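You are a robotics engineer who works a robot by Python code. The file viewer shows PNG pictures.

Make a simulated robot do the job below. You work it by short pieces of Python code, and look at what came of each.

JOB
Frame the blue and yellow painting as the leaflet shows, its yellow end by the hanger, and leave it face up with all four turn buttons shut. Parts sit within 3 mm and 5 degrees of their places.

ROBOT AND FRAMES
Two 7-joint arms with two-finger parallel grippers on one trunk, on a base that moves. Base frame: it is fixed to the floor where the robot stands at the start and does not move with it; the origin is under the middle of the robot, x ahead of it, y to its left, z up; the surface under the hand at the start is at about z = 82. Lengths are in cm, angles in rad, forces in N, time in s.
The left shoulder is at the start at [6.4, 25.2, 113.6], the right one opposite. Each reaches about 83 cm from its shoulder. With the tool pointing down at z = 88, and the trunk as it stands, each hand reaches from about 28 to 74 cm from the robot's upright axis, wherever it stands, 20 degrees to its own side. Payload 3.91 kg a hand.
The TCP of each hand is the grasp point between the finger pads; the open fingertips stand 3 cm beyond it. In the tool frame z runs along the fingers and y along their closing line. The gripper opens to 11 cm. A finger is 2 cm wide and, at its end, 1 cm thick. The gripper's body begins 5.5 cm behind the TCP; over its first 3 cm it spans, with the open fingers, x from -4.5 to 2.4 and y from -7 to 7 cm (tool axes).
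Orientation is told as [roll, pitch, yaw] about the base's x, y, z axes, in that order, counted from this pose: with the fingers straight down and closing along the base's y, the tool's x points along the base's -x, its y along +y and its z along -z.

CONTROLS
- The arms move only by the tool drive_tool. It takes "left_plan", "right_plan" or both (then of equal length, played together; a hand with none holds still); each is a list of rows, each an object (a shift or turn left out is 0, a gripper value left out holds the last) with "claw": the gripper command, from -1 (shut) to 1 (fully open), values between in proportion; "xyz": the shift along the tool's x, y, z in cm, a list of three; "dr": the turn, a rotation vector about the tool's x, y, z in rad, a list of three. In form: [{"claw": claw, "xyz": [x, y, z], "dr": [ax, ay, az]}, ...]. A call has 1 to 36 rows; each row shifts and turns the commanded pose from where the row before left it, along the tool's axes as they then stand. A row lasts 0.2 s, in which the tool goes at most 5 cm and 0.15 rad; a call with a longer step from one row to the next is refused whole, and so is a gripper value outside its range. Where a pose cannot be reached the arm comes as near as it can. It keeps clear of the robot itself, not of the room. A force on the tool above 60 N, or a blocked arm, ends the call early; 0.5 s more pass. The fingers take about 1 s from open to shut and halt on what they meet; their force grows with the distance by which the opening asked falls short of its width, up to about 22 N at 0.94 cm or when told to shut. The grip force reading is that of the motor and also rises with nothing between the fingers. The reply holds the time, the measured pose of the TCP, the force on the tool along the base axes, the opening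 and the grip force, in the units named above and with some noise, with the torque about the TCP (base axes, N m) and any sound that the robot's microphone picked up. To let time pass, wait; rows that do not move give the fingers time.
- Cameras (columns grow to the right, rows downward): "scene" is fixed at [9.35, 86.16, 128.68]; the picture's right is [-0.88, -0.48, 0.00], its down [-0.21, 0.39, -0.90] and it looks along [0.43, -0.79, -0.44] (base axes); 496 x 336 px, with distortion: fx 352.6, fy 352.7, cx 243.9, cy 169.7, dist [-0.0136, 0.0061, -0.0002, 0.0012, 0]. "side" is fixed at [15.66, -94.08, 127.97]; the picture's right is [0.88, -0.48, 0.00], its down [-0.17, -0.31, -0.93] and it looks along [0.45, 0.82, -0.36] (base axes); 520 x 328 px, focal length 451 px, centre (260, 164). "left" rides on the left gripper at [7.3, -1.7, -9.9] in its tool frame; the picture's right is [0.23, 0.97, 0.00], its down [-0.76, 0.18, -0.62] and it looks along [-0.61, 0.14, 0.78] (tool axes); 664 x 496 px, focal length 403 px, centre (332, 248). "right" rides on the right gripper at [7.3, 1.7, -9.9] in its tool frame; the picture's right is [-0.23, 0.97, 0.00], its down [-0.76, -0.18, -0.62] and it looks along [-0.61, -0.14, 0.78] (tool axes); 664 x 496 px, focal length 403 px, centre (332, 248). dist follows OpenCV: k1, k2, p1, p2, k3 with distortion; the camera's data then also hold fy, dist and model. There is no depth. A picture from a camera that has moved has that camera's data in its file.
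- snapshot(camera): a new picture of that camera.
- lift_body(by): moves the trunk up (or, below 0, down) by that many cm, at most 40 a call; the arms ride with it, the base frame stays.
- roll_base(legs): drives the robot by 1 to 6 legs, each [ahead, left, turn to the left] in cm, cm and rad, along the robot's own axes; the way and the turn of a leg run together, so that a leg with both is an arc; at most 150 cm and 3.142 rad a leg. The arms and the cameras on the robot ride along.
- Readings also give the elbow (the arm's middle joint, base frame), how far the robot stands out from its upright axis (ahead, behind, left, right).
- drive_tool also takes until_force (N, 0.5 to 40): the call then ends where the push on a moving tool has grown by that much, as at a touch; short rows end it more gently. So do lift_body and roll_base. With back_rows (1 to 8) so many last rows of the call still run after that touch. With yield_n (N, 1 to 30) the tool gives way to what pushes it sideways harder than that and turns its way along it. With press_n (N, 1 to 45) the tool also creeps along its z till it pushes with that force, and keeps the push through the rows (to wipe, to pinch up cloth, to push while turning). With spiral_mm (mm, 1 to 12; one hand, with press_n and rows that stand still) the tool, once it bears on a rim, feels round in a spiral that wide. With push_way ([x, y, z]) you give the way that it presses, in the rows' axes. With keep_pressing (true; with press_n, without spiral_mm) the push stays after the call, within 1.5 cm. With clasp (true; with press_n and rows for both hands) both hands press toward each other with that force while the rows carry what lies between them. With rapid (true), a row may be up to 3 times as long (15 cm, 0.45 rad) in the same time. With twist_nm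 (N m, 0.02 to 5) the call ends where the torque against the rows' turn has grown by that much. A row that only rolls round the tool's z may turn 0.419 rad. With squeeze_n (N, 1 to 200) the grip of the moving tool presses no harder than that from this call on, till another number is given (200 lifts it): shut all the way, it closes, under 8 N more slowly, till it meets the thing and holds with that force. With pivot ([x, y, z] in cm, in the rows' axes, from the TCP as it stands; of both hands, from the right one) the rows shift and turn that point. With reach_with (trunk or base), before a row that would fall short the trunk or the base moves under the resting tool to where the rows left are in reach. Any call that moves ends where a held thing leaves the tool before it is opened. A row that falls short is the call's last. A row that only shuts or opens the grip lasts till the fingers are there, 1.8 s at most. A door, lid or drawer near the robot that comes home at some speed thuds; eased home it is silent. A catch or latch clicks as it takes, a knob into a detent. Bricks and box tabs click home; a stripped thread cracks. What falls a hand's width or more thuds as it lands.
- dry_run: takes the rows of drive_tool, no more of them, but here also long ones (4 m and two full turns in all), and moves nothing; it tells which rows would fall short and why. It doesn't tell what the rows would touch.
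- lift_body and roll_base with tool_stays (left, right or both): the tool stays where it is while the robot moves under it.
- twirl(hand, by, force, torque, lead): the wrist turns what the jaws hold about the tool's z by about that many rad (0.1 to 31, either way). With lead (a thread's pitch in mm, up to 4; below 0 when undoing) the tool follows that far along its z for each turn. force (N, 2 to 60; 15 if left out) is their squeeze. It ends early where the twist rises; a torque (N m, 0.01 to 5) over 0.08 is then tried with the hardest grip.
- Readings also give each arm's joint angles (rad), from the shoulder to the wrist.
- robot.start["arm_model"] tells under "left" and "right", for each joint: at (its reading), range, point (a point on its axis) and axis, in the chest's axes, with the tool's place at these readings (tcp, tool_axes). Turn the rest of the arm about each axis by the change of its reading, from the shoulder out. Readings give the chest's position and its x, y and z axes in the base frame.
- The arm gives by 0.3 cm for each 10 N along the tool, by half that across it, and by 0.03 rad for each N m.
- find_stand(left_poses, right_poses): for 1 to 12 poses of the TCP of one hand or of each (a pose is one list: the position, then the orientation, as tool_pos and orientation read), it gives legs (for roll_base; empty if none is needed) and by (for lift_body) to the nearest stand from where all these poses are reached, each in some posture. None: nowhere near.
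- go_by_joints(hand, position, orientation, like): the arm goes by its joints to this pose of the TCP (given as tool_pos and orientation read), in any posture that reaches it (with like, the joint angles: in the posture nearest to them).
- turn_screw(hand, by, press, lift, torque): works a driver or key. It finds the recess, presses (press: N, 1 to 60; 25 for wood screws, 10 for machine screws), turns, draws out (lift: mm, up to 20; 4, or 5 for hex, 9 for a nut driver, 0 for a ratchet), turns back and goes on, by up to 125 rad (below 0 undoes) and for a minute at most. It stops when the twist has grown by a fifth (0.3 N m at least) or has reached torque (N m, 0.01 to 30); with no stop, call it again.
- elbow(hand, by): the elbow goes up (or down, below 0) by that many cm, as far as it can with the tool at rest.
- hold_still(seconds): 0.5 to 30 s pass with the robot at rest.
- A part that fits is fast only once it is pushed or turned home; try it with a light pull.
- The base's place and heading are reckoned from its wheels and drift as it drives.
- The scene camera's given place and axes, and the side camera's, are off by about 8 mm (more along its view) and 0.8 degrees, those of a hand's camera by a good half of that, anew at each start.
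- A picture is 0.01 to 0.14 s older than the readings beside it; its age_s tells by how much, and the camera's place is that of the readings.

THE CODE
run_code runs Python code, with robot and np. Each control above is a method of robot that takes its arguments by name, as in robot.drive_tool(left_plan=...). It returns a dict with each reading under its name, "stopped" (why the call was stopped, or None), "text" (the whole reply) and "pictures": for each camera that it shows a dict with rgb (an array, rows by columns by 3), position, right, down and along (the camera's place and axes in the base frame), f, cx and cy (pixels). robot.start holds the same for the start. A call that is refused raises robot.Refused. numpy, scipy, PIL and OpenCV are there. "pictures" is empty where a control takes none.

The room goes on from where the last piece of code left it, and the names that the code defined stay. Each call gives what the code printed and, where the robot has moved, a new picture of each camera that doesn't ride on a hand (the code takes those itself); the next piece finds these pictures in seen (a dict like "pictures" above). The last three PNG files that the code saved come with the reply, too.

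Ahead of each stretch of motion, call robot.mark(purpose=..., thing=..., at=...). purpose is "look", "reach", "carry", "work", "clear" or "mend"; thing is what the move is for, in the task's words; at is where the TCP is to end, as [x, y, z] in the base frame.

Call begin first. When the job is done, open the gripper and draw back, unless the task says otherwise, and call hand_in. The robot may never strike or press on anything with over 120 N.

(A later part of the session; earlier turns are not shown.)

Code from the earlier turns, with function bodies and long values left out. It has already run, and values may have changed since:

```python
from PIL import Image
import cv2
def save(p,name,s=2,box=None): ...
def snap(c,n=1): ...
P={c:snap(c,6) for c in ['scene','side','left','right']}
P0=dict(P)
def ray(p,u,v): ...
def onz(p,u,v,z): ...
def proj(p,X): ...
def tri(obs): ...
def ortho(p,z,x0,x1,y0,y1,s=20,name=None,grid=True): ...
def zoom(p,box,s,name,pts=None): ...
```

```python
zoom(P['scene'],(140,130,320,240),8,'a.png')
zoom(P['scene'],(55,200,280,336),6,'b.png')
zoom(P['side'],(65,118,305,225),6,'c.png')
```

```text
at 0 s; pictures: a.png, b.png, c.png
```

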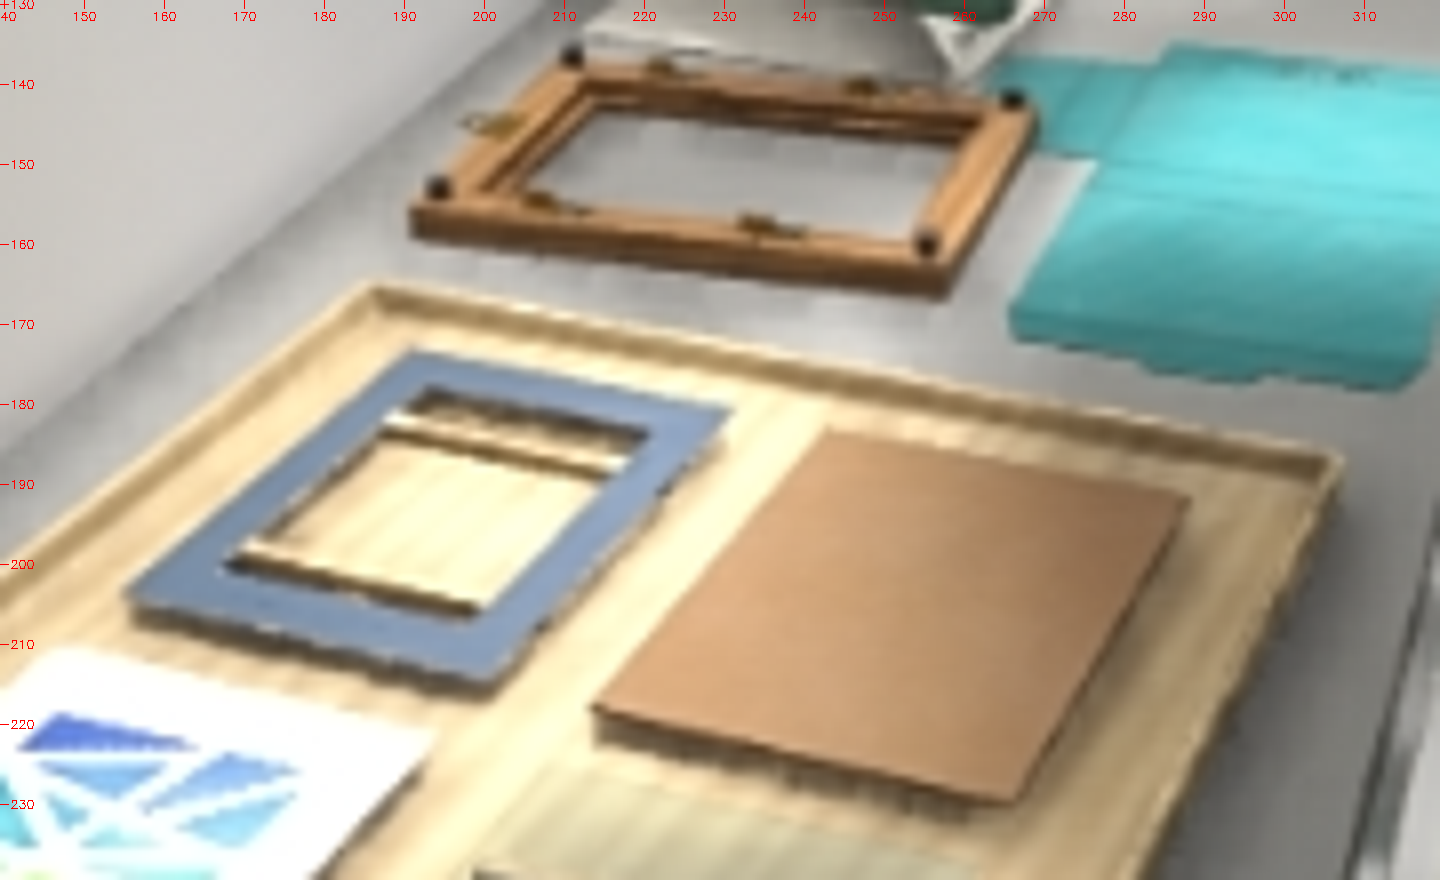

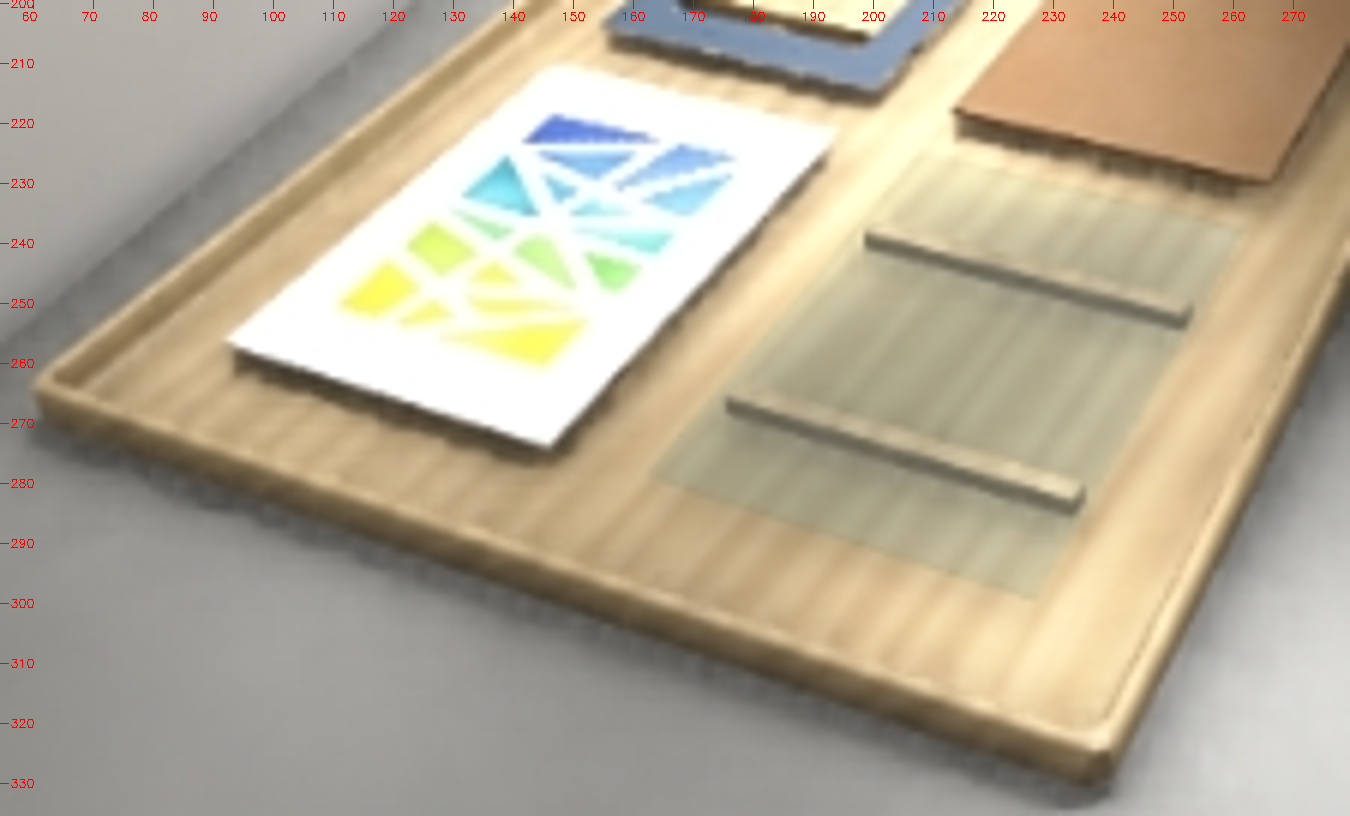

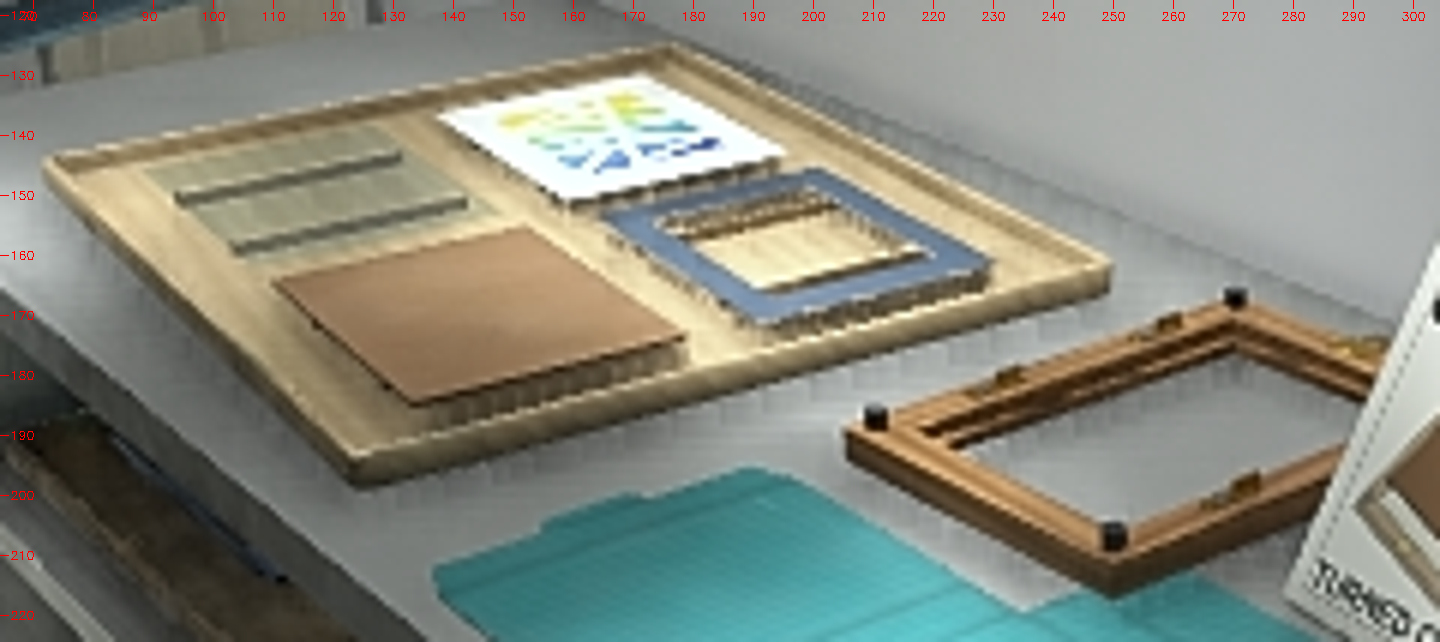

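```python
from scipy.optimize import least_squares
from scipy.spatial.transform import Rotation as Rot
OB=[]
def add(cam,box,s,d):
    for k,(X,Y) in d.items(): OB.append((cam,k,box[0]+X/s-.5,box[1]+Y/s-.5))
add('left',(90,20),4,dict(bNR=(46,54),bNL=(883,156),bFL=(847,662),mNL=(828,763),mFL=(808,1085),mFR=(254,1037),iFR=(321,1000),iNR=(280,768)))
add('left',(300,190),5,dict(pNR=(121,115),pFR=(75,518),pFL=(734,574)))
add('left',(300,20),4,dict(gNR=(168,163),gNL=(948,259),gFR=(108,665)))
add('right',(460,0),5,dict(mNR=(355,233),iNR=(504,298),iFR=(506,757)))
add('right',(200,50),4,dict(fNL=(695,68),fNLb=(689,52),fNR=(47,392),fNRb=(60,370),fFL=(977,793),kNL=(669,143),kNR=(99,421),kFR=(475,957),kFL=(939,794),notch=(53,230)))
add('scene',(140,130),8,dict(bNR=(1192,497),bNL=(1015,800),bFL=(591,706),bFR=(826,428),mNL=(490,682),mFL=(124,595),mFR=(410,349),mNR=(733,410),fNL=(947,268),fNLb=(946,299),fFL=(410,208),kNL=(927,235),kFL=(438,180),kFR=(572,50),kNR=(1013,93),notch=(1097,160)))
add('scene',(55,200),6,dict(pFR=(548,65),pFL=(226,342),pNL=(550,447),pNR=(838,131),gNL=(1035,600),gNR=(1248,228),gFR=(922,152)))
add('side',(65,118),6,dict(bNR=(415,402),bNL=(273,281),bFL=(524,226),bFR=(686,337),mNR=(762,322),mFR=(994,264),mFL=(815,167),mNL=(602,215),pNR=(565,203),pFR=(785,153),pFL=(643,75),pNL=(436,117),fNL=(845,430),fNLb=(847,458),fNR=(1113,565),fNRb=(1113,597),kNL=(876,408),kNR=(1114,525),kFL=(1236,290),notch=(1023,610)))
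def adj(p,x):
    # x in camera axes: shift(3), rot(3)
    q=dict(p); C=np.stack([p['right'],p['down'],p['along']],1)
    q['position']=p['position']+C@x[:3]; C2=C@Rot.from_rotvec(x[3:]).as_matrix()
    q['right'],q['down'],q['along']=C2.T; return q
cams=['scene','side','left','right']; names=sorted({o[1] for o in OB})
X0=np.array([tri([(P[c],u,v) for c,k,u,v in OB if k==n])[0] for n in names])
def res(x):
    Q={c:adj(P0[c],x[6*i:6*i+6]) for i,c in enumerate(cams)}; X=dict(zip(names,x[24:].reshape(-1,3)))
    r=[(proj(Q[c],X[k])-[u+.5,v+.5])/.5 for c,k,u,v in OB]
    for i,c in enumerate(cams):
        k=1 if i<2 else .55
        r+= [x[6*i:6*i+3]/(np.array([.5,.5,.8])*k), x[6*i+3:6*i+6]/(.009*k)]
    for g in [['bNR','bNL','bFL','bFR'],['mNR','mNL','mFL','mFR','iFR','iNR','pNR','pNL','pFL','pFR','gNL','gNR','gFR'],['kNL','kNR','kFL','kFR'],['fNL','fNR','fFL'],['fNLb','fNRb','notch']]:
        z=np.array([X[k][2] for k in g]); r.append((z-z.mean())/.06)
    return np.concatenate(r)
s=least_squares(res,np.r_[np.zeros(24),X0.ravel()])
print(s.cost,s.x[:24].reshape(4,6))
XX=dict(zip(names,s.x[24:].reshape(-1,3)))
for k in names: print(k,XX[k])
CAL={c:s.x[6*i:6*i+6] for i,c in enumerate(cams)}
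for a,b in [('bNR','bNL'),('bNL','bFL'),('mNL','mFL'),('mFL','mFR'),('pFL','pFR'),('pNR','pFR'),('gNR','gNL'),('gNR','gFR'),('fNL','fNR'),('fNL','fFL')]: d=XX[b]-XX[a];print(a,b,np.linalg.norm(d),np.degrees(np.arctan2(d[1],d[0])))
```

```text
17.9735574960266 [[-0.249 -0.032  0.259 -0.004 -0.007  0.003]
 [-0.189 -0.133 -0.5    0.     0.003  0.008]
 [-0.048 -0.097  0.132  0.004 -0.002 -0.004]
 [ 0.06   0.034 -0.083  0.001  0.002 -0.001]]
bFL [48.123 30.894 83.457]
bFR [50.15  13.272 83.433]
bNL [35.594 29.33  83.458]
bNR [37.716 11.71  83.446]
fFL [73.633  5.102 83.5  ]
fNL [52.263  0.332 83.482]
fNLb [52.275  0.312 82.138]
fNR [ 56.022 -16.096  83.509]
fNRb [ 56.05  -16.093  82.158]
gFR [47.713 33.559 83.282]
gNL [33.023 49.829 83.272]
gNR [35.143 32.039 83.297]
iFR [64.111 16.968 83.275]
iNR [55.315 15.942 83.271]
kFL [72.779  3.921 84.333]
kFR [ 76.01  -10.455  84.354]
kNL [53.398 -0.473 84.359]
kNR [ 56.68  -14.836  84.374]
mFL [64.054 32.55  83.311]
mFR [66.132 14.887 83.302]
mNL [51.612 30.964 83.257]
mNR [53.69  13.385 83.284]
notch [ 52.804 -14.913  82.095]
pFL [61.655 53.313 83.329]
pFR [63.832 35.653 83.291]
pNL [49.092 51.763 83.277]
pNR [51.126 34.012 83.287]
bNR bNL 17.74693017210306 96.86625553216855
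bNL bFL 12.626611197951432 7.115036940156375
mNL mFL 12.542594719084661 7.266640783230438
mFL mFR 17.785658024825825 -83.28963528924243
pFL pFR 17.79399202060342 -82.97097708127546
pNR pFR 12.812035002541629 7.360169446280057
gNR gNL 17.91624102584421 96.7956797674407
gNR gFR 12.661766423744119 6.894274847430679
fNL fNR 16.85272040258205 -77.11148397877051
fNL fFL 21.896525731916604 12.583029313768803
at 0 s; pictures: none, as the robot has not moved
```

```python
def cal(p,c):
    q=adj(p,CAL[c]); q['cx']=p['cx']-.5; q['cy']=p['cy']-.5; return q
Q={c:cal(P0[c],c) for c in cams}
a=ortho(Q['scene'],82.05,10,100,-70,70,8); b=ortho(Q['side'],82.05,10,100,-70,70,8)
Image.fromarray(np.vstack([a,b])).save('a.png')
# leaflet corners
print('leaf top-left',tri([(Q['side'],270+260/4,80+41/4),(Q['scene'],220,62)]))
print('leaf bottom-left',onz(Q['side'],279,217,82.05),onz(Q['right'],208,194,82.05), onz(Q['right'],278,309,82.05))
# tray corners
print('tray NL',tri([(Q['left'],602,44),(Q['scene'],238.5,324),(Q['side'],72,144)]))
print('tray FR',tri([(Q['left'],128,298.5),(Q['scene'],186,164.7),(Q['side'],249,161)]))
print('tray NR',tri([(Q['scene'],307,186.3),(Q['side'],124,193.5)]))
print('tray FL',tri([(Q['left'],467,327),(Q['scene'],61,263.5),(Q['side'],177,124.5)]))
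zoom(Q['scene'],(165,225,265,305),12,'b.png')
# finger outline in the pad plane
st=robot.start
def Rof(o): return Rot.from_euler('xyz',o).as_matrix()@np.diag([-1,1,-1])
def totool(p,pos,R):
    q=dict(p); q['position']=R.T@(p['position']-pos)
    for k in ['right','down','along']: q[k]=R.T@p[k]
    return q
T=totool(Q['left'],np.array(st['left_tool_pos']),Rof(st['left_orientation']))
print(T['position'])
def planeview(T,y,x0,x1,z0,z1,s):
    xs=np.arange(x0,x1,1/s);zs=np.arange(z0,z1,1/s)
    Z,X=np.meshgrid(zs,xs,indexing='ij');G=np.stack([X,np.full_like(X,y),Z],-1)
    uv=proj(T,G).astype(np.float32); im=cv2.remap(T['rgb'],uv[...,0],uv[...,1],cv2.INTER_CUBIC)
    im=(255*(im/255.)**.6).astype(np.uint8)
    for x in range(int(x0),int(x1)+1):
        for z in range(int(z0),int(z1)+1): cv2.drawMarker(im,(int((x-x0)*s),int((z-z0)*s)),(255,0,0) if x or z else (0,0,255),0,7,1)
    return im
Image.fromarray(np.hstack([planeview(T,-5.5,-3,4,-6,5,70),planeview(T,5.5,-3,4,-6,5,70)])).save('c.png')
```

```text
leaf top-left (array([ 76.087, -17.963, 108.464]), [array([-0. , -0.1]), array([-0.,  0.])])
leaf bottom-left [ 61.668 -18.923  82.05 ] [ 61.541 -19.243  82.05 ] [ 80.69  -17.385  82.05 ]
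tray NL (array([28.792, 53.376, 83.609]), [array([0.3, 1.5]), array([ 0.2, -0.4]), array([-0.2,  0.3])])
tray FR (array([70.323, 11.64 , 83.666]), [array([0.2, 0.3]), array([0.1, 0. ]), array([-0. ,  0.1])])
tray NR (array([34.296,  7.202, 83.598]), [array([0.1, 0.1]), array([ 0.1, -0.1])])
tray FL (array([65.002, 57.718, 83.717]), [array([-0.7,  0.3]), array([-0.8, -0.5]), array([-0.5,  0.3])])
[ 7.204 -1.667 -9.685]
at 0 s; pictures: a.png, b.png, c.png
```

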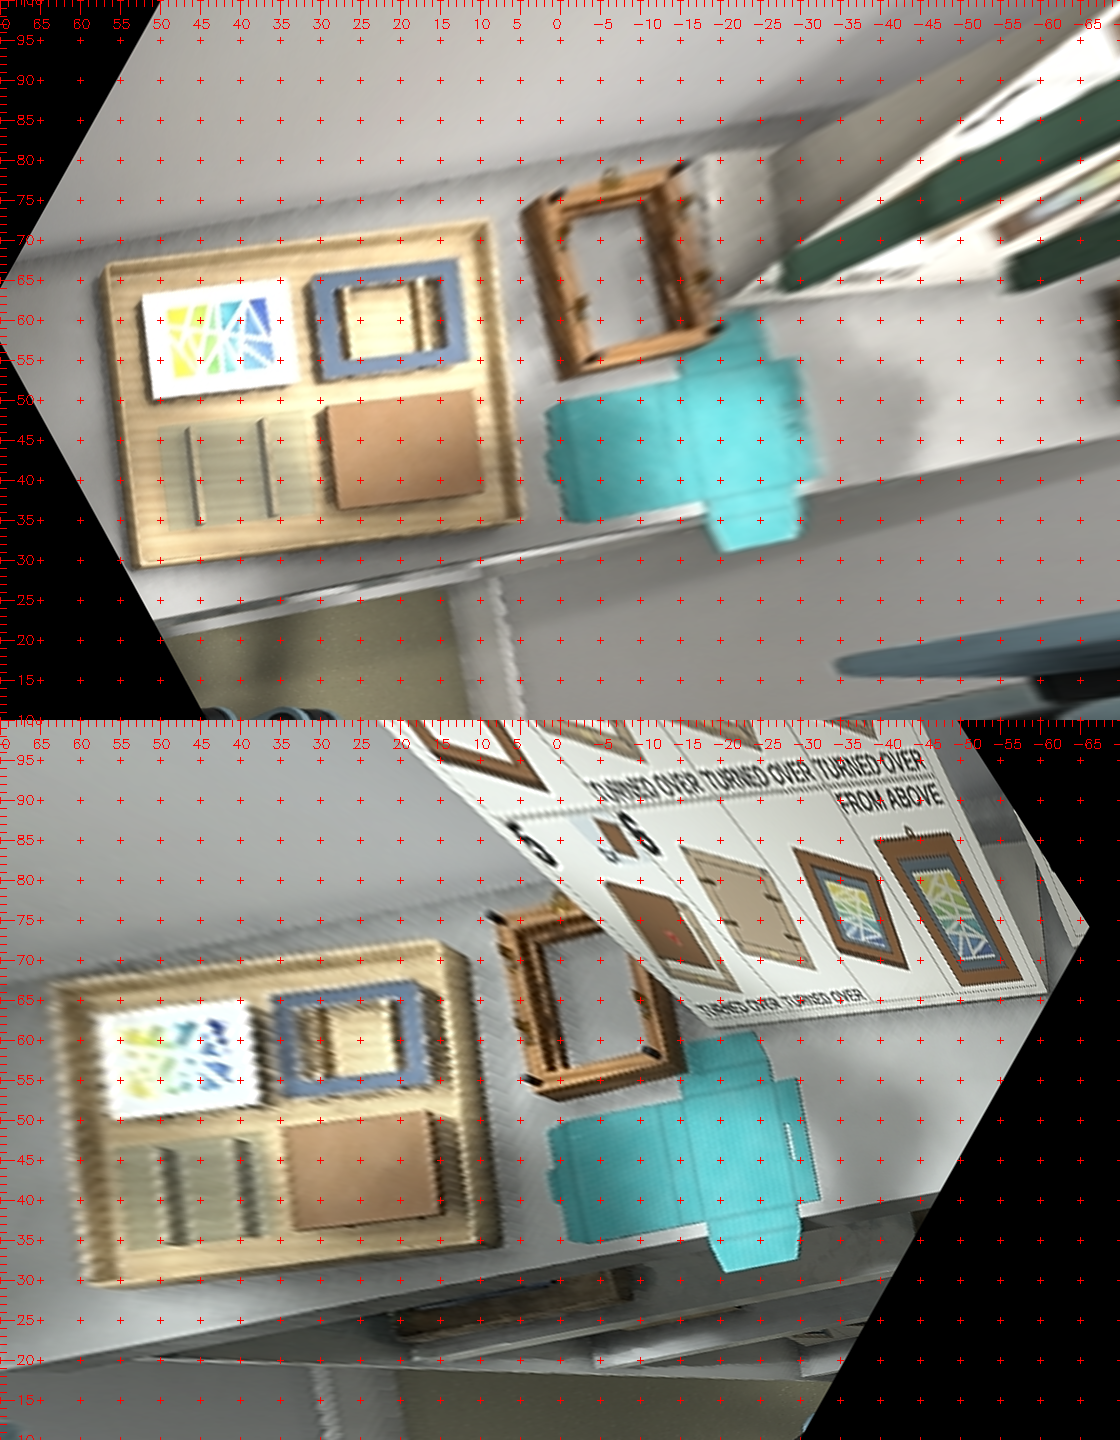

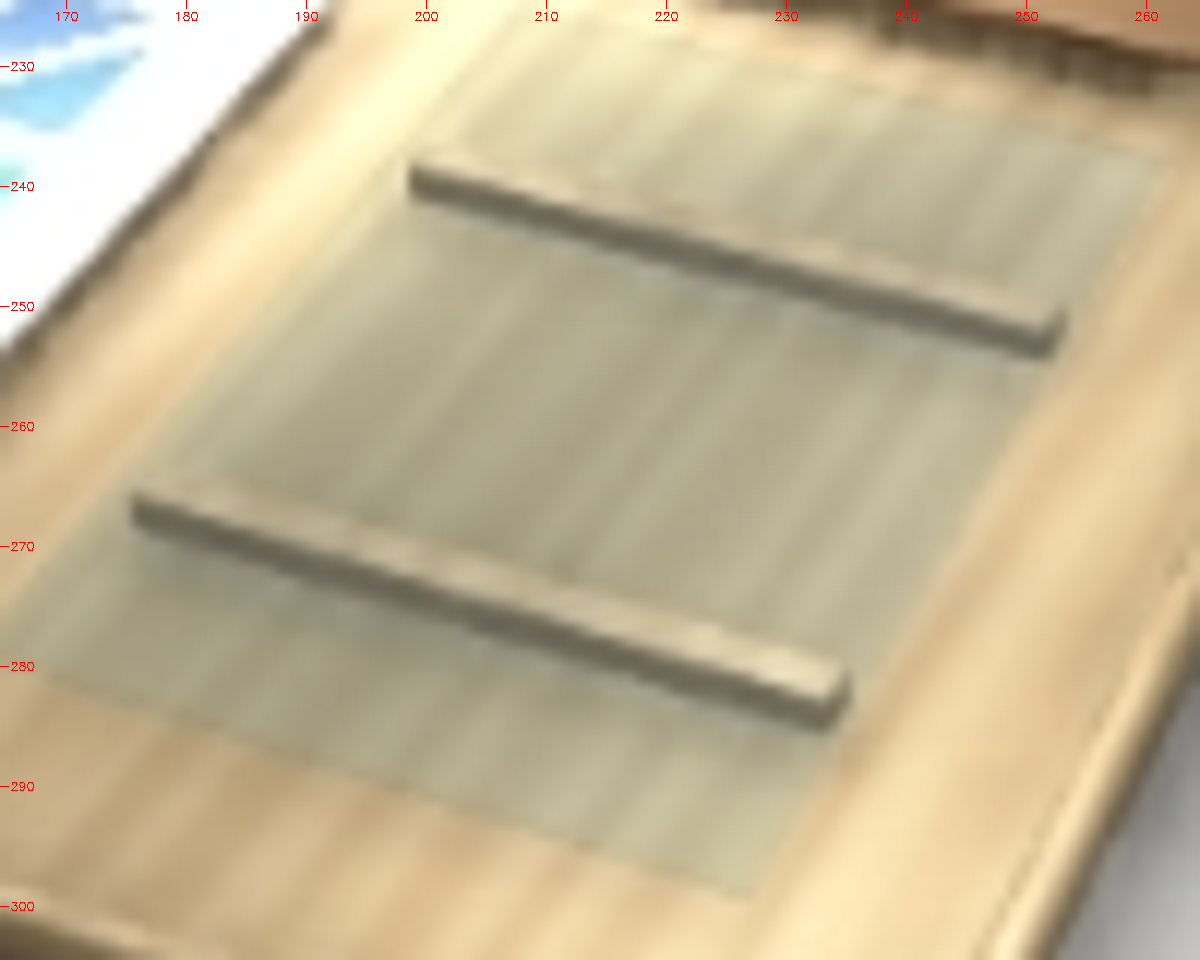

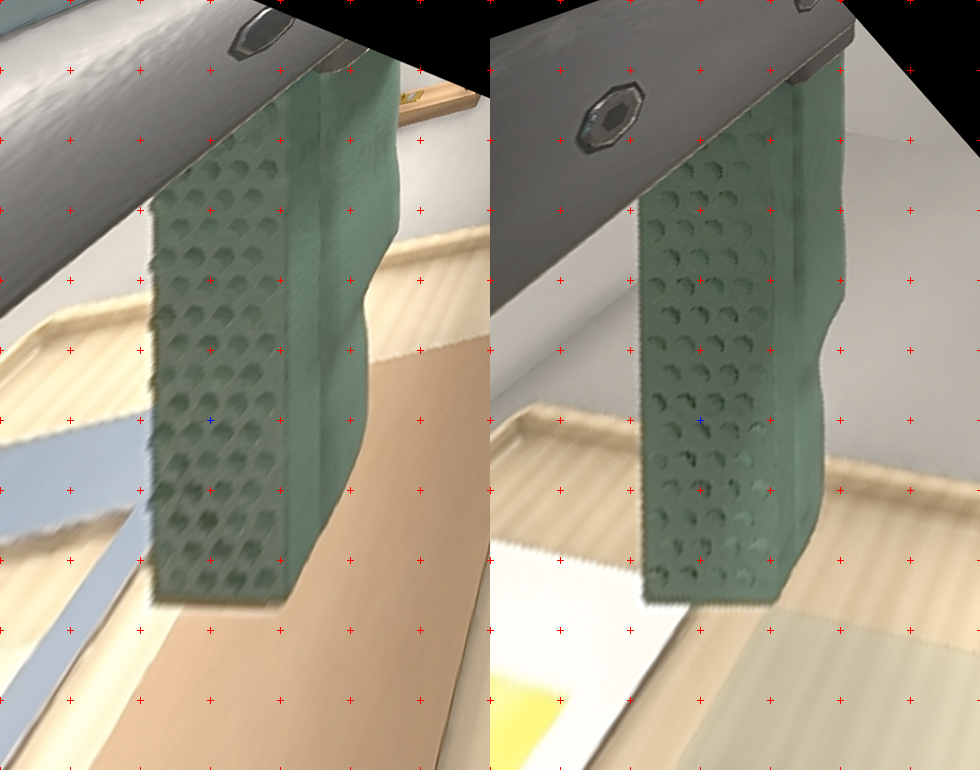

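```python
def sideview(T,x,y0,y1,z0,z1,s):
    ys=np.arange(y0,y1,1/s);zs=np.arange(z0,z1,1/s)
    Z,Y=np.meshgrid(zs,ys,indexing='ij');G=np.stack([np.full_like(Y,x),Y,Z],-1)
    uv=proj(T,G).astype(np.float32); im=cv2.remap(T['rgb'],uv[...,0],uv[...,1],cv2.INTER_CUBIC)
    im=(255*(im/255.)**.6).astype(np.uint8)
    for y in range(int(y0),int(y1)+1):
        for z in range(int(z0),int(z1)+1): cv2.drawMarker(im,(int((y-y0)*s),int((z-z0)*s)),(255,0,0) if z else (0,0,255),0,7,1)
    return im
TL=totool(P0['left'],np.array(st['left_tool_pos']),Rof(st['left_orientation']))
TR=totool(P0['right'],np.array(st['right_tool_pos']),Rof(st['right_orientation']))
for T in (TL,TR): print([T[k] for k in ['position','right','down','along']])
Image.fromarray(np.vstack([sideview(TL,1,-9,9,-6,4,55),sideview(TR,1,-9,9,-6,4,55)])).save('a.png')
Image.fromarray(np.hstack([planeview(T,y,-2,3,-5,4,70) for T in (TL,TR) for y in (-5.5,5.5)])).save('b.png')
zoom(Q['scene'],(225,0,345,145),7,'c.png',[proj(Q['scene'],np.array(st['left_tool_pos'])+[0,y,z]) for y in (-5.5,5.5) for z in (-3,0,5.5,8.5,19)])
def eul(R): return Rot.from_matrix(R@np.diag([-1,1,-1])).as_euler('xyz')
def Rp(head,pitch,up=1):
    # fingers point along heading, pitched down (deg); tool y is up*(upper side)
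    h,a=np.radians(head),np.radians(pitch)
    f=np.array([np.cos(h),np.sin(h),0]);Z=np.array([0,0,1.])
    z=f*np.cos(a)-Z*np.sin(a); y=up*(f*np.sin(a)+Z*np.cos(a))
    return np.stack([np.cross(y,z),y,z],1)
def ps(p,R): return [float(v) for v in list(p)+list(eul(R))]
for up in (1,-1):
    rp=[ps([57.7,33,87],Rp(97,38,up)),ps([41.5,31,87],Rp(97,38,up)),ps([60,13,87],Rp(97,38,up)),ps([57,-7,92],Rp(12.7,30,up)),ps([55,-7,87],Rp(12.7,70,-up)),ps([72,-11.8,86.5],Rp(102,90,1))]
    lp=[ps([39,49,86],Rp(97,90,1)),ps([58,31,86],Rp(97,90,1))]
    print(robot.find_stand(left_poses=lp,right_poses=rp))
```

```text
[array([ 7.222, -1.623, -9.848]), array([ 0.227,  0.974, -0.   ]), array([-0.761,  0.177, -0.624]), array([-0.607,  0.142,  0.782])]
[array([ 7.348,  1.737, -9.972]), array([-0.227,  0.974, -0.002]), array([-0.761, -0.179, -0.624]), array([-0.608, -0.141,  0.781])]
{'stopped': None, 'text': 'legs: [[0.0, 7.5, 0.0], [0.0, 0.0, 0.262]]\nby: -20.0', 'legs': [[0.0, 7.5, 0.0], [0.0, 0.0, 0.262]], 'by': -20.0, 'pictures': {}}
{'stopped': None, 'text': 'legs: [[0.0, 7.5, 0.0], [0.0, 0.0, 0.262]]\nby: -20.0', 'legs': [[0.0, 7.5, 0.0], [0.0, 0.0, 0.262]], 'by': -20.0, 'pictures': {}}
at 0 s; pictures: scene, side, a.png, b.png, c.png
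```

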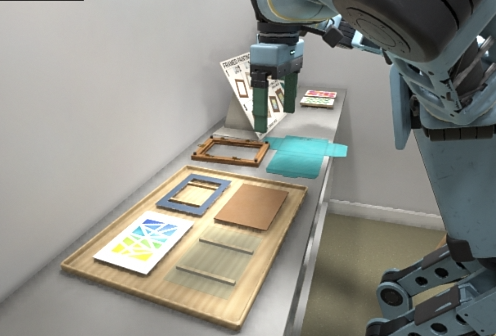

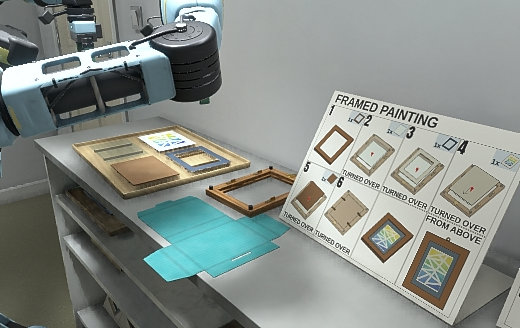

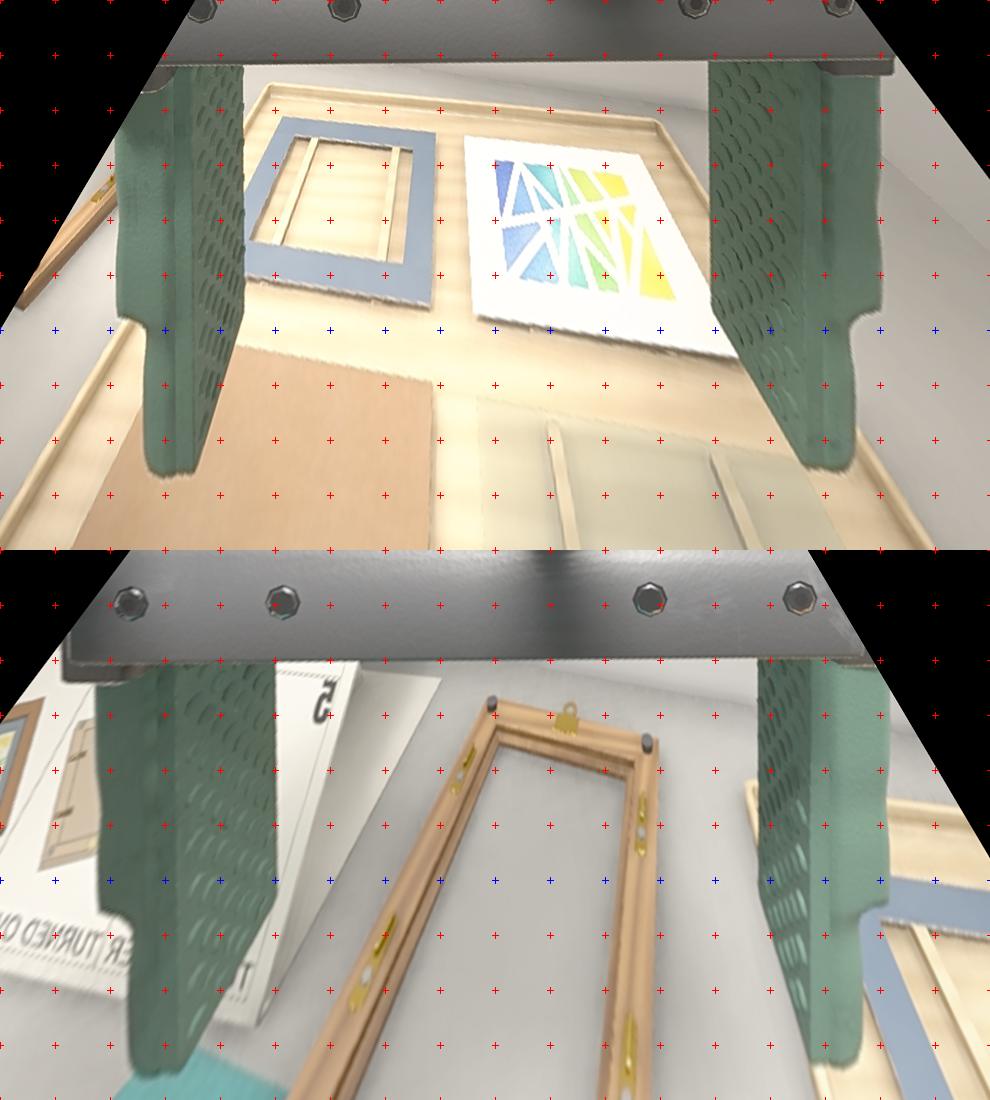

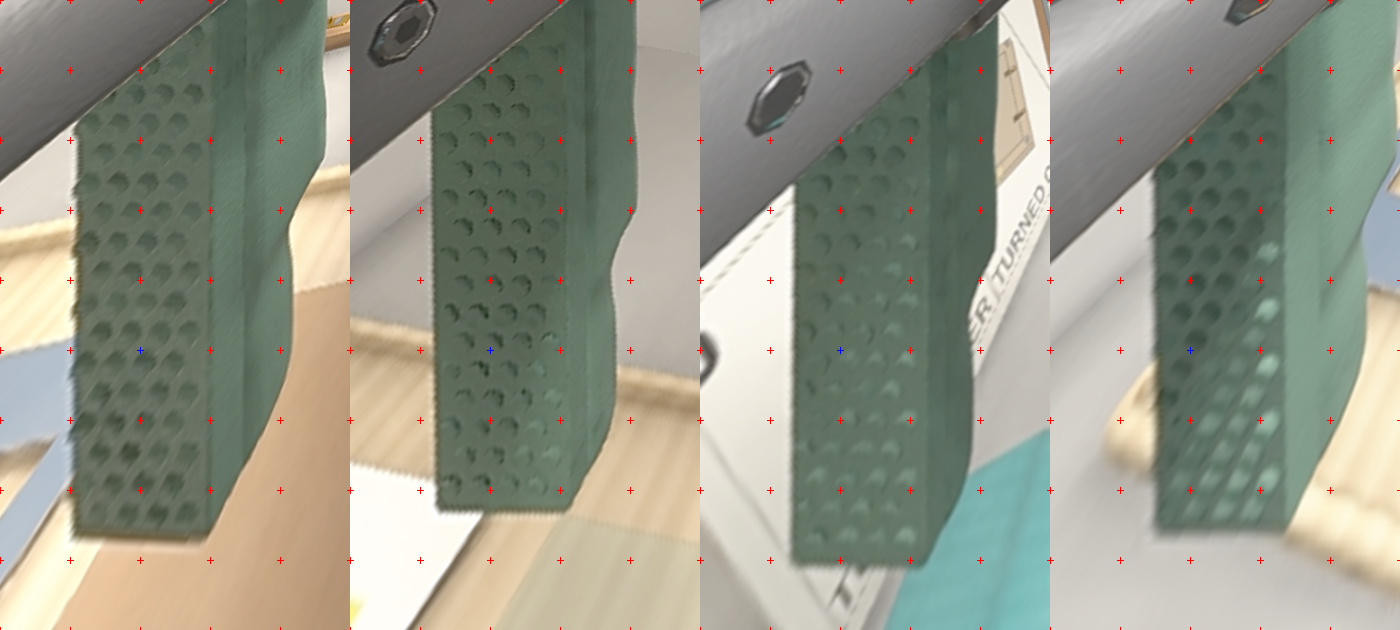

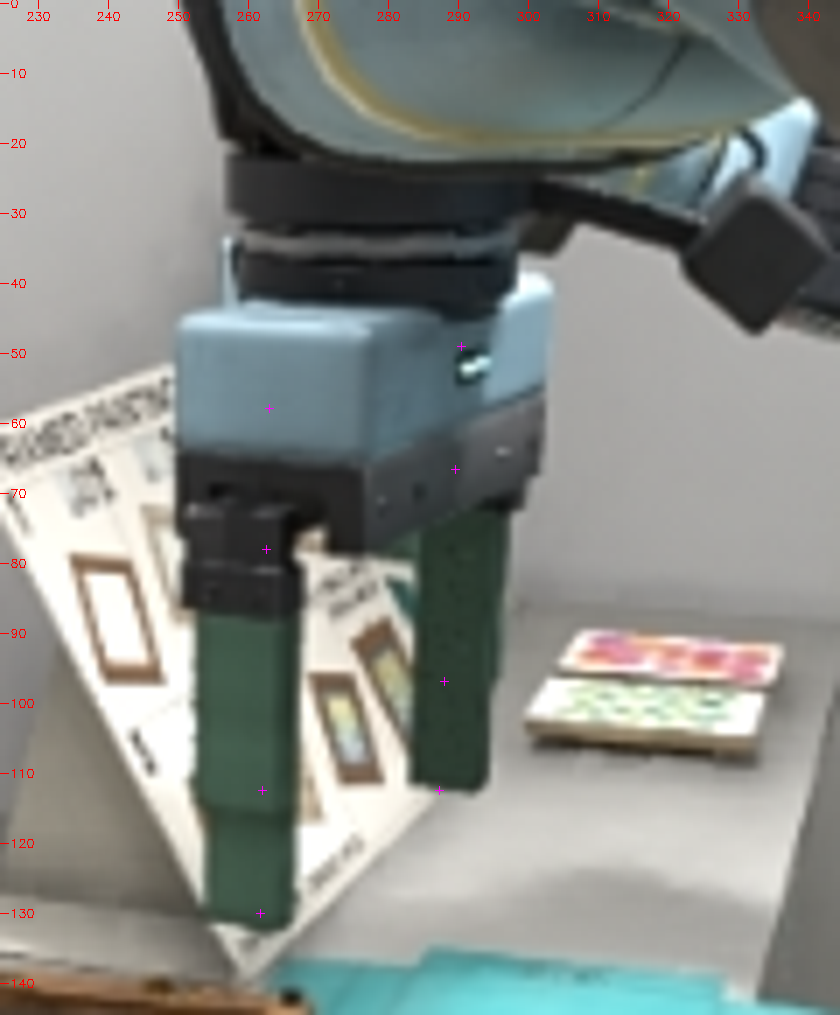

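```python
def gam(p,g=.6):
    q=dict(p); q['rgb']=(255*(p['rgb']/255.)**g).astype(np.uint8); return q
def multi(items,name):
    ims=[]
    for it in items:
        zoom(it[0],it[1],it[2],'/tmp/t.bmp',it[3] if len(it)>3 else None); ims.append(np.array(Image.open('/tmp/t.bmp')))
    h=max(i.shape[0] for i in ims)
    Image.fromarray(np.hstack([np.pad(i,((0,h-i.shape[0]),(0,0),(0,0))) for i in ims])).save(name)
multi([(gam(P0['left']),(60,110,200,320),5),(gam(P0['left']),(450,180,590,390),5)],'a.png')
multi([(gam(P0['right']),(80,170,220,370),5),(gam(P0['right']),(470,100,610,300),5)],'b.png')
```

```text
at 0 s; pictures: a.png, b.png
```

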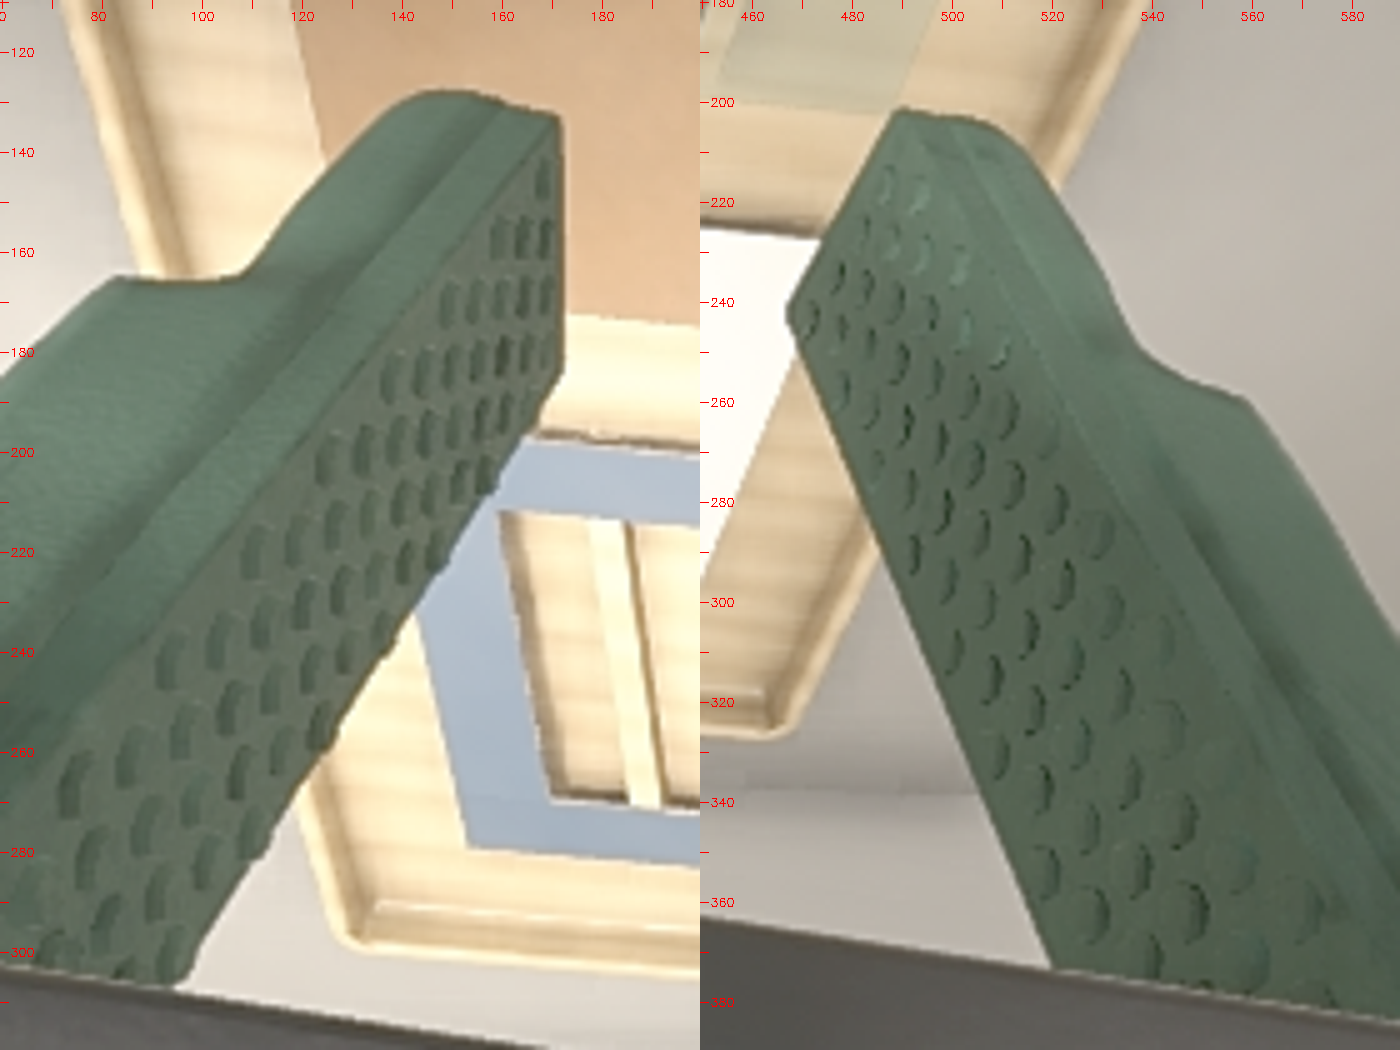

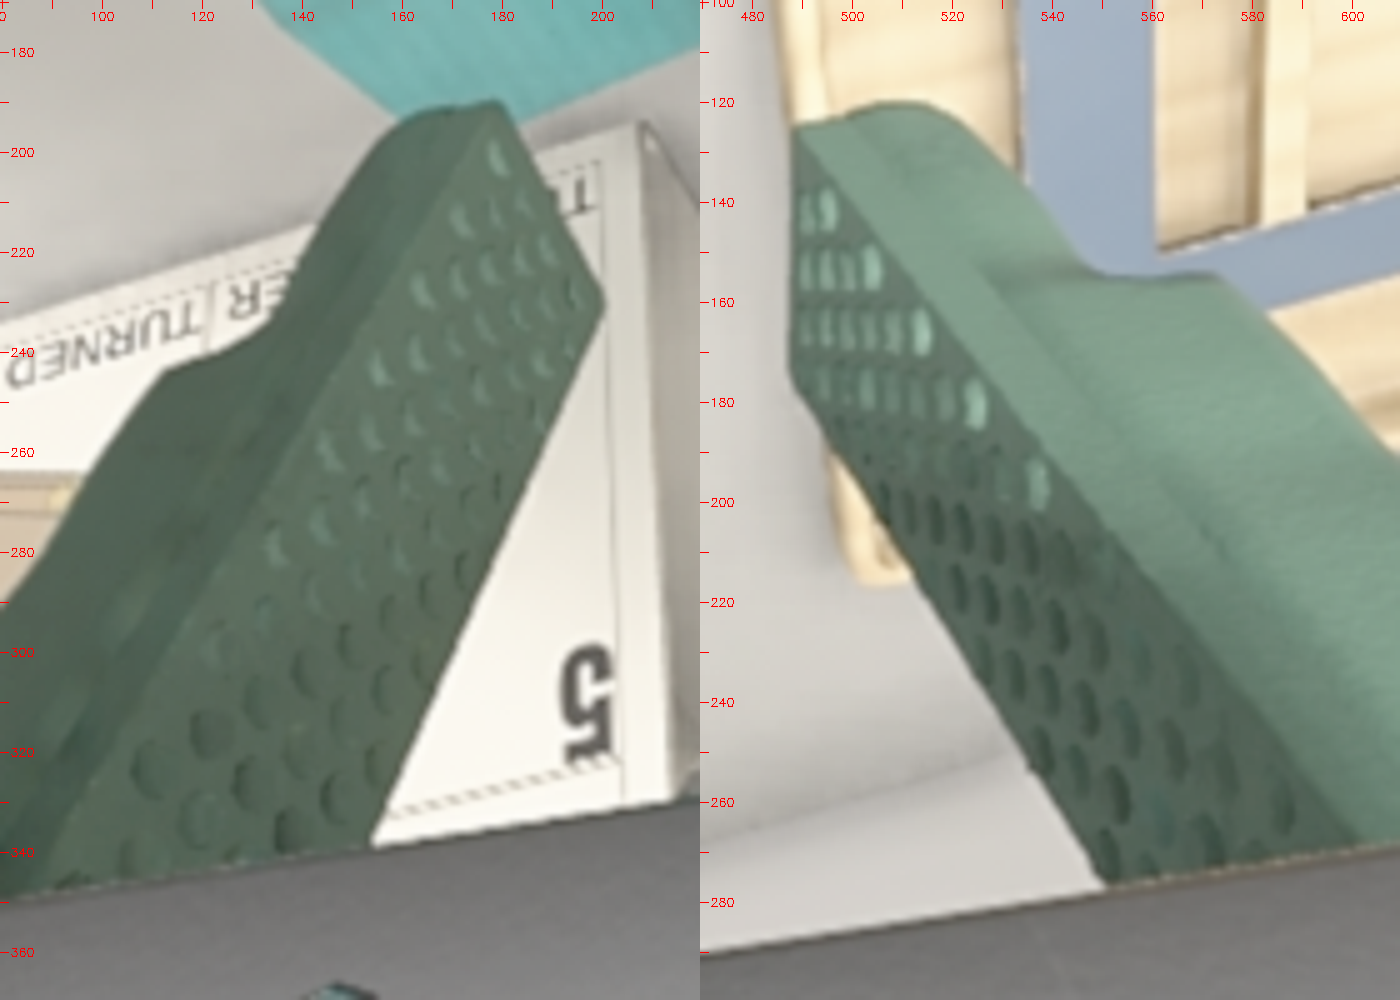

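```python
def px(box,s,X,Y): return np.array([box[0]+X/s-.5,box[1]+Y/s-.5])
FC={'left':[(1,-1,px((60,110),5,562,113)),(-1,-1,px((60,110),5,565,372)),(1,1,px((450,180),5,197,104)),(-1,1,px((450,180),5,85,315))],
    'right':[(1,-1,px((80,170),5,498,97)),(-1,-1,px((80,170),5,607,300)),(1,1,px((470,100),5,91,123)),(-1,1,px((470,100),5,88,374))]}
FE={'left':[(-1,-1,px((60,110),5,186,975)),(1,-1,px((60,110),5,100,680)),(-1,1,px((450,180),5,353,965))],
    'right':[(-1,-1,px((80,170),5,371,845)),(1,-1,px((80,170),5,40,880)),(-1,1,px((470,100),5,403,882)),(1,1,px((470,100),5,662,843))]}
TN={'left':dict(TL),'right':dict(TR)}
TN['left']['position']=np.array([7.29,-1.69,-9.9]);TN['right']['position']=np.array([7.29,1.69,-9.9])
def res2(x):
    r=[res(x[:-3])]; w,zt,g=x[-3:]
    r.append([(w-1)/.08,(zt-3)/.1,(g-5.53)/.04])
    for i,c in [(2,'left'),(3,'right')]:
        T=adj(TN[c],x[6*i:6*i+6])
        for sx,sy,uv in FC[c]: r.append((proj(T,[sx*w,sy*g,zt])-uv-.5)/.8)
        for sx,sy,uv in FE[c]:
            a=proj(T,[sx*w,sy*g,zt]);b=proj(T,[sx*w,sy*g,-3]);d=(b-a)/np.linalg.norm(b-a);e=uv+.5-a
            r.append([(d[0]*e[1]-d[1]*e[0])/1.])
    return np.concatenate(r)
s2=least_squares(res2,np.r_[s.x,1,3,5.5]); print(s2.cost,s2.x[:24].reshape(4,6),s2.x[-3:])
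XX=dict(zip(names,s2.x[24:-3].reshape(-1,3)))
for k in names: print(k,XX[k])
CAL={c:s2.x[6*i:6*i+6] for i,c in enumerate(cams)}
Q={c:cal(P0[c],c) for c in cams}
AM=st['arm_model']
def fk(h,q):
    m=AM[h]; R=np.eye(3);t=np.zeros(3);pts=[];axs=[]
    for i in range(7):
        a=np.array(m['axis'][i]);a=a/np.linalg.norm(a);p=np.array(m['point'][i])
        pts.append(R@p+t);axs.append(R@a)
        Ri=Rot.from_rotvec(a*(q[i]-m['at'][i])).as_matrix()
        t=t+R@(p-Ri@p);R=R@Ri
    return R@np.array(m['tcp'])+t,R@np.array(m['tool_axes']).T,np.array(pts),np.array(axs)
CH0=(np.array(st['chest position']),np.array(st['chest axes']).T)
for h in ['left','right']:
    p,R,pts,_=fk(h,st[h+'_joint angles']); print(CH0[1]@p+CH0[0],CH0[1]@R,(pts@CH0[1].T+CH0[0]))
```

```text
23.434167366664173 [[-0.355  0.235  0.44  -0.002 -0.007  0.003]
 [ 0.204 -0.091 -0.826 -0.001  0.002  0.008]
 [ 0.03  -0.185  0.441  0.003 -0.005 -0.006]
 [ 0.016  0.239  0.026  0.002  0.    -0.004]] [0.969 2.982 5.548]
bFL [48.281 30.847 83.243]
bFR [50.347 13.168 83.221]
bNL [35.754 29.298 83.246]
bNR [37.878 11.675 83.232]
fFL [73.883  4.993 83.328]
fNL [52.461  0.171 83.303]
fNLb [52.47   0.147 81.957]
fNR [ 56.271 -16.346  83.342]
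fNRb [ 56.295 -16.345  81.989]
gFR [47.874 33.509 83.056]
gNL [33.201 49.747 83.029]
gNR [35.309 32.001 83.073]
iFR [64.325 16.901 83.051]
iNR [55.504 15.875 83.039]
kFL [73.044  3.807 84.153]
kFR [ 76.334 -10.63   84.177]
kNL [53.608 -0.634 84.176]
kNR [ 56.935 -15.076  84.2  ]
mFL [64.24  32.488 83.083]
mFR [66.36  14.798 83.075]
mNL [51.779 30.913 83.031]
mNR [53.876 13.299 83.06 ]
notch [ 53.033 -15.165  81.922]
pFL [61.815 53.236 83.089]
pFR [64.013 35.59  83.061]
pNL [49.234 51.721 83.049]
pNR [51.289 33.959 83.06 ]
[ 33.794  30.94  111.763] [[-1.     0.     0.001]
 [ 0.     1.    -0.001]
 [-0.001 -0.001 -1.   ]] [[  6.525  18.22  113.627]
 [  6.525  25.22  113.627]
 [  7.645  34.024 118.196]
 [ 12.94   53.703 129.88 ]
 [ 20.951  47.427 131.333]
 [ 33.779  30.946 130.766]
 [ 33.785  30.944 125.261]]
[ 49.863  -2.749 109.963] [[-1.    -0.002  0.002]
 [-0.002  1.     0.   ]
 [-0.002  0.    -1.   ]] [[  6.525 -18.18  113.627]
 [  6.525 -25.18  113.627]
 [ 16.148 -27.451 114.974]
 [ 39.15  -29.96  119.028]
 [ 44.504 -21.869 122.432]
 [ 49.835  -2.757 128.961]
 [ 49.851  -2.755 123.464]]
at 0 s; pictures: none, as the robot has not moved
```

```python
def Rz(a): return Rot.from_rotvec([0,0,a]).as_matrix()
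def chest_at(x,y,th): return (Rz(th)@CH0[0]+[x,y,0],Rz(th)@CH0[1])
def ikstep(h,q,p,R,CH,it=12):
    p=CH[1].T@(np.array(p)-CH[0]);R=CH[1].T@R; q=np.array(q,float); lo,hi=np.array(AM[h]['range']).T
    for k in range(it):
        pp,RR,pts,axs=fk(h,q)
        e=np.r_[(p-pp)/30,Rot.from_matrix(R@RR.T).as_rotvec()]
        if np.linalg.norm(e)<1e-3 and k>0: break
        J=np.vstack([np.cross(axs,pp-pts).T/30,axs.T])
        Ji=J.T@np.linalg.inv(J@J.T+1e-3*np.eye(6))
        g=-((q-(lo+hi)/2)/((hi-lo)/2))**5*.05
        q=np.clip(q+Ji@e+(np.eye(7)-Ji@J)@g,lo+.02,hi-.02)
    return q,np.linalg.norm(e),pts@CH[1].T+CH[0]
def simpath(h,q,poses,CH,pr=True):
    pp,RR,_,_=fk(h,q);p0=CH[1]@pp+CH[0];R0=CH[1]@RR
    for nm,p,R in poses:
        p=np.array(p,float);rv=Rot.from_matrix(R0.T@R).as_rotvec();n=int(max(np.linalg.norm(p-p0)/4,np.linalg.norm(rv)/.14))+1;em=0
        for i in range(1,n+1):
            q,e,pts=ikstep(h,q,p0+(p-p0)*i/n,R0@Rot.from_rotvec(rv*i/n).as_matrix(),CH);em=max(em,e)
        if pr: print(nm,np.round(q,2),'err %.3f'%em,'elbow',np.round(pts[3]),'wrist',np.round(pts[5]))
        p0,R0=p,R
    return q
CH=chest_at(-3,15,.21)
for up in (1,-1):
  print('up',up)
  simpath('right',st['right_joint angles'],[('glass',[41.5,31,87],Rp(97,38,up)),('place',[57,-7,92],Rp(12.7,30,up)),('rel',[55,-7,87],Rp(12.7,70,up)),('mat',[60,13,87],Rp(97,38,up)),('paint',[57.7,33,87],Rp(97,38,up)),('back',[44,11,87],Rp(97,38,up)),('btn',[71,-12,86.5],Rp(102,90,1))],CH)
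simpath('left',st['left_joint angles'],[('glass',[39,49,86],Rp(97,90,1)),('mat',[58,31,86],Rp(97,90,1)),('paint',[55,51,86],Rp(97,90,1)),('btn',[59,0,86],Rp(97,90,1)),('btn',[59,0,86],Rp(-77,60,-1))],CH);
```

```text
up 1
glass [ 1.46  0.44 -1.31  1.78 -1.81  0.79 -1.91] err 0.000 elbow [ 37. -14.  97.] wrist [43. 16. 99.]
place [ 0.87  1.15 -0.63  2.19 -2.84  0.97 -0.51] err 0.015 elbow [ 23. -36. 101.] wrist [ 41. -11. 101.]
rel [ 1.21  1.01 -0.79  1.95 -2.17  1.48 -0.85] err 0.000 elbow [ 29. -32. 101.] wrist [ 49.  -8. 105.]
mat [ 1.37  0.55 -0.82  1.24 -1.41  1.24 -2.71] err 0.000 elbow [ 36. -18.  97.] wrist [62. -2. 99.]
paint [ 1.51  0.13 -0.97  0.98 -1.57  1.07 -2.56] err 0.000 elbow [38. -4. 98.] wrist [60. 18. 99.]
back [ 1.11  0.9  -0.87  1.97 -1.49  0.97 -2.37] err 0.000 elbow [ 28. -29.  97.] wrist [46. -4. 99.]
btn [ 1.83  0.54 -1.32  0.59 -1.79  1.5  -2.98] err 0.128 elbow [ 41. -16. 108.] wrist [ 71. -12. 105.]
up -1
glass [ 2.22  0.28 -2.27  1.78 -2.84 -0.05 -2.98] err 0.441 elbow [ 42.  -8. 118.] wrist [43. 16. 99.]
place [ 2.19  1.25 -2.17  2.2  -2.84  0.88 -2.98] err 0.434 elbow [ 28. -36. 114.] wrist [ 41. -10. 102.]
rel [ 2.62  0.87 -2.55  1.94 -1.74  0.68 -2.98] err 0.693 elbow [ 34. -28. 124.] wrist [ 49.  -7. 107.]
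mat [ 1.86  0.67 -1.74  1.24  2.48 -0.86 -2.97] err 2.127 elbow [ 39. -21. 108.] wrist [62. -2. 99.]
paint [ 1.79  0.21 -1.61  0.99  2.22 -0.77 -2.69] err 0.000 elbow [ 41.  -6. 105.] wrist [60. 18. 99.]
back [ 1.71  1.02 -1.63  1.98  1.97 -0.6  -2.5 ] err 0.001 elbow [ 33. -31. 107.] wrist [46. -4. 99.]
btn [ 1.91  0.55 -1.59  0.58  1.59 -1.43  0.04] err 0.000 elbow [ 41. -17. 110.] wrist [ 71. -12. 105.]
glass [-0.66  2.49  0.69  1.88  1.77 -0.91  0.92] err 0.000 elbow [ 20.  65. 123.] wrist [ 39.  49. 105.]
mat [-1.13  2.55  1.38  1.2   1.6  -1.36  0.94] err 0.922 elbow [ 23.  63. 112.] wrist [ 52.  54. 106.]
paint [-1.11  2.55  1.29  1.09  1.7  -1.31  0.52] err 0.805 elbow [ 23.  63. 112.] wrist [ 53.  58. 105.]
btn [-1.12  2.55  1.46  0.94  1.82 -1.28  1.56] err 1.457 elbow [ 23.  63. 114.] wrist [ 33.  35. 106.]
btn [-1.13  2.55  1.36  1.15  1.72 -0.75  1.49] err 1.337 elbow [ 23.  63. 113.] wrist [ 42.  41. 103.]
at 0 s; pictures: none, as the robot has not moved
```

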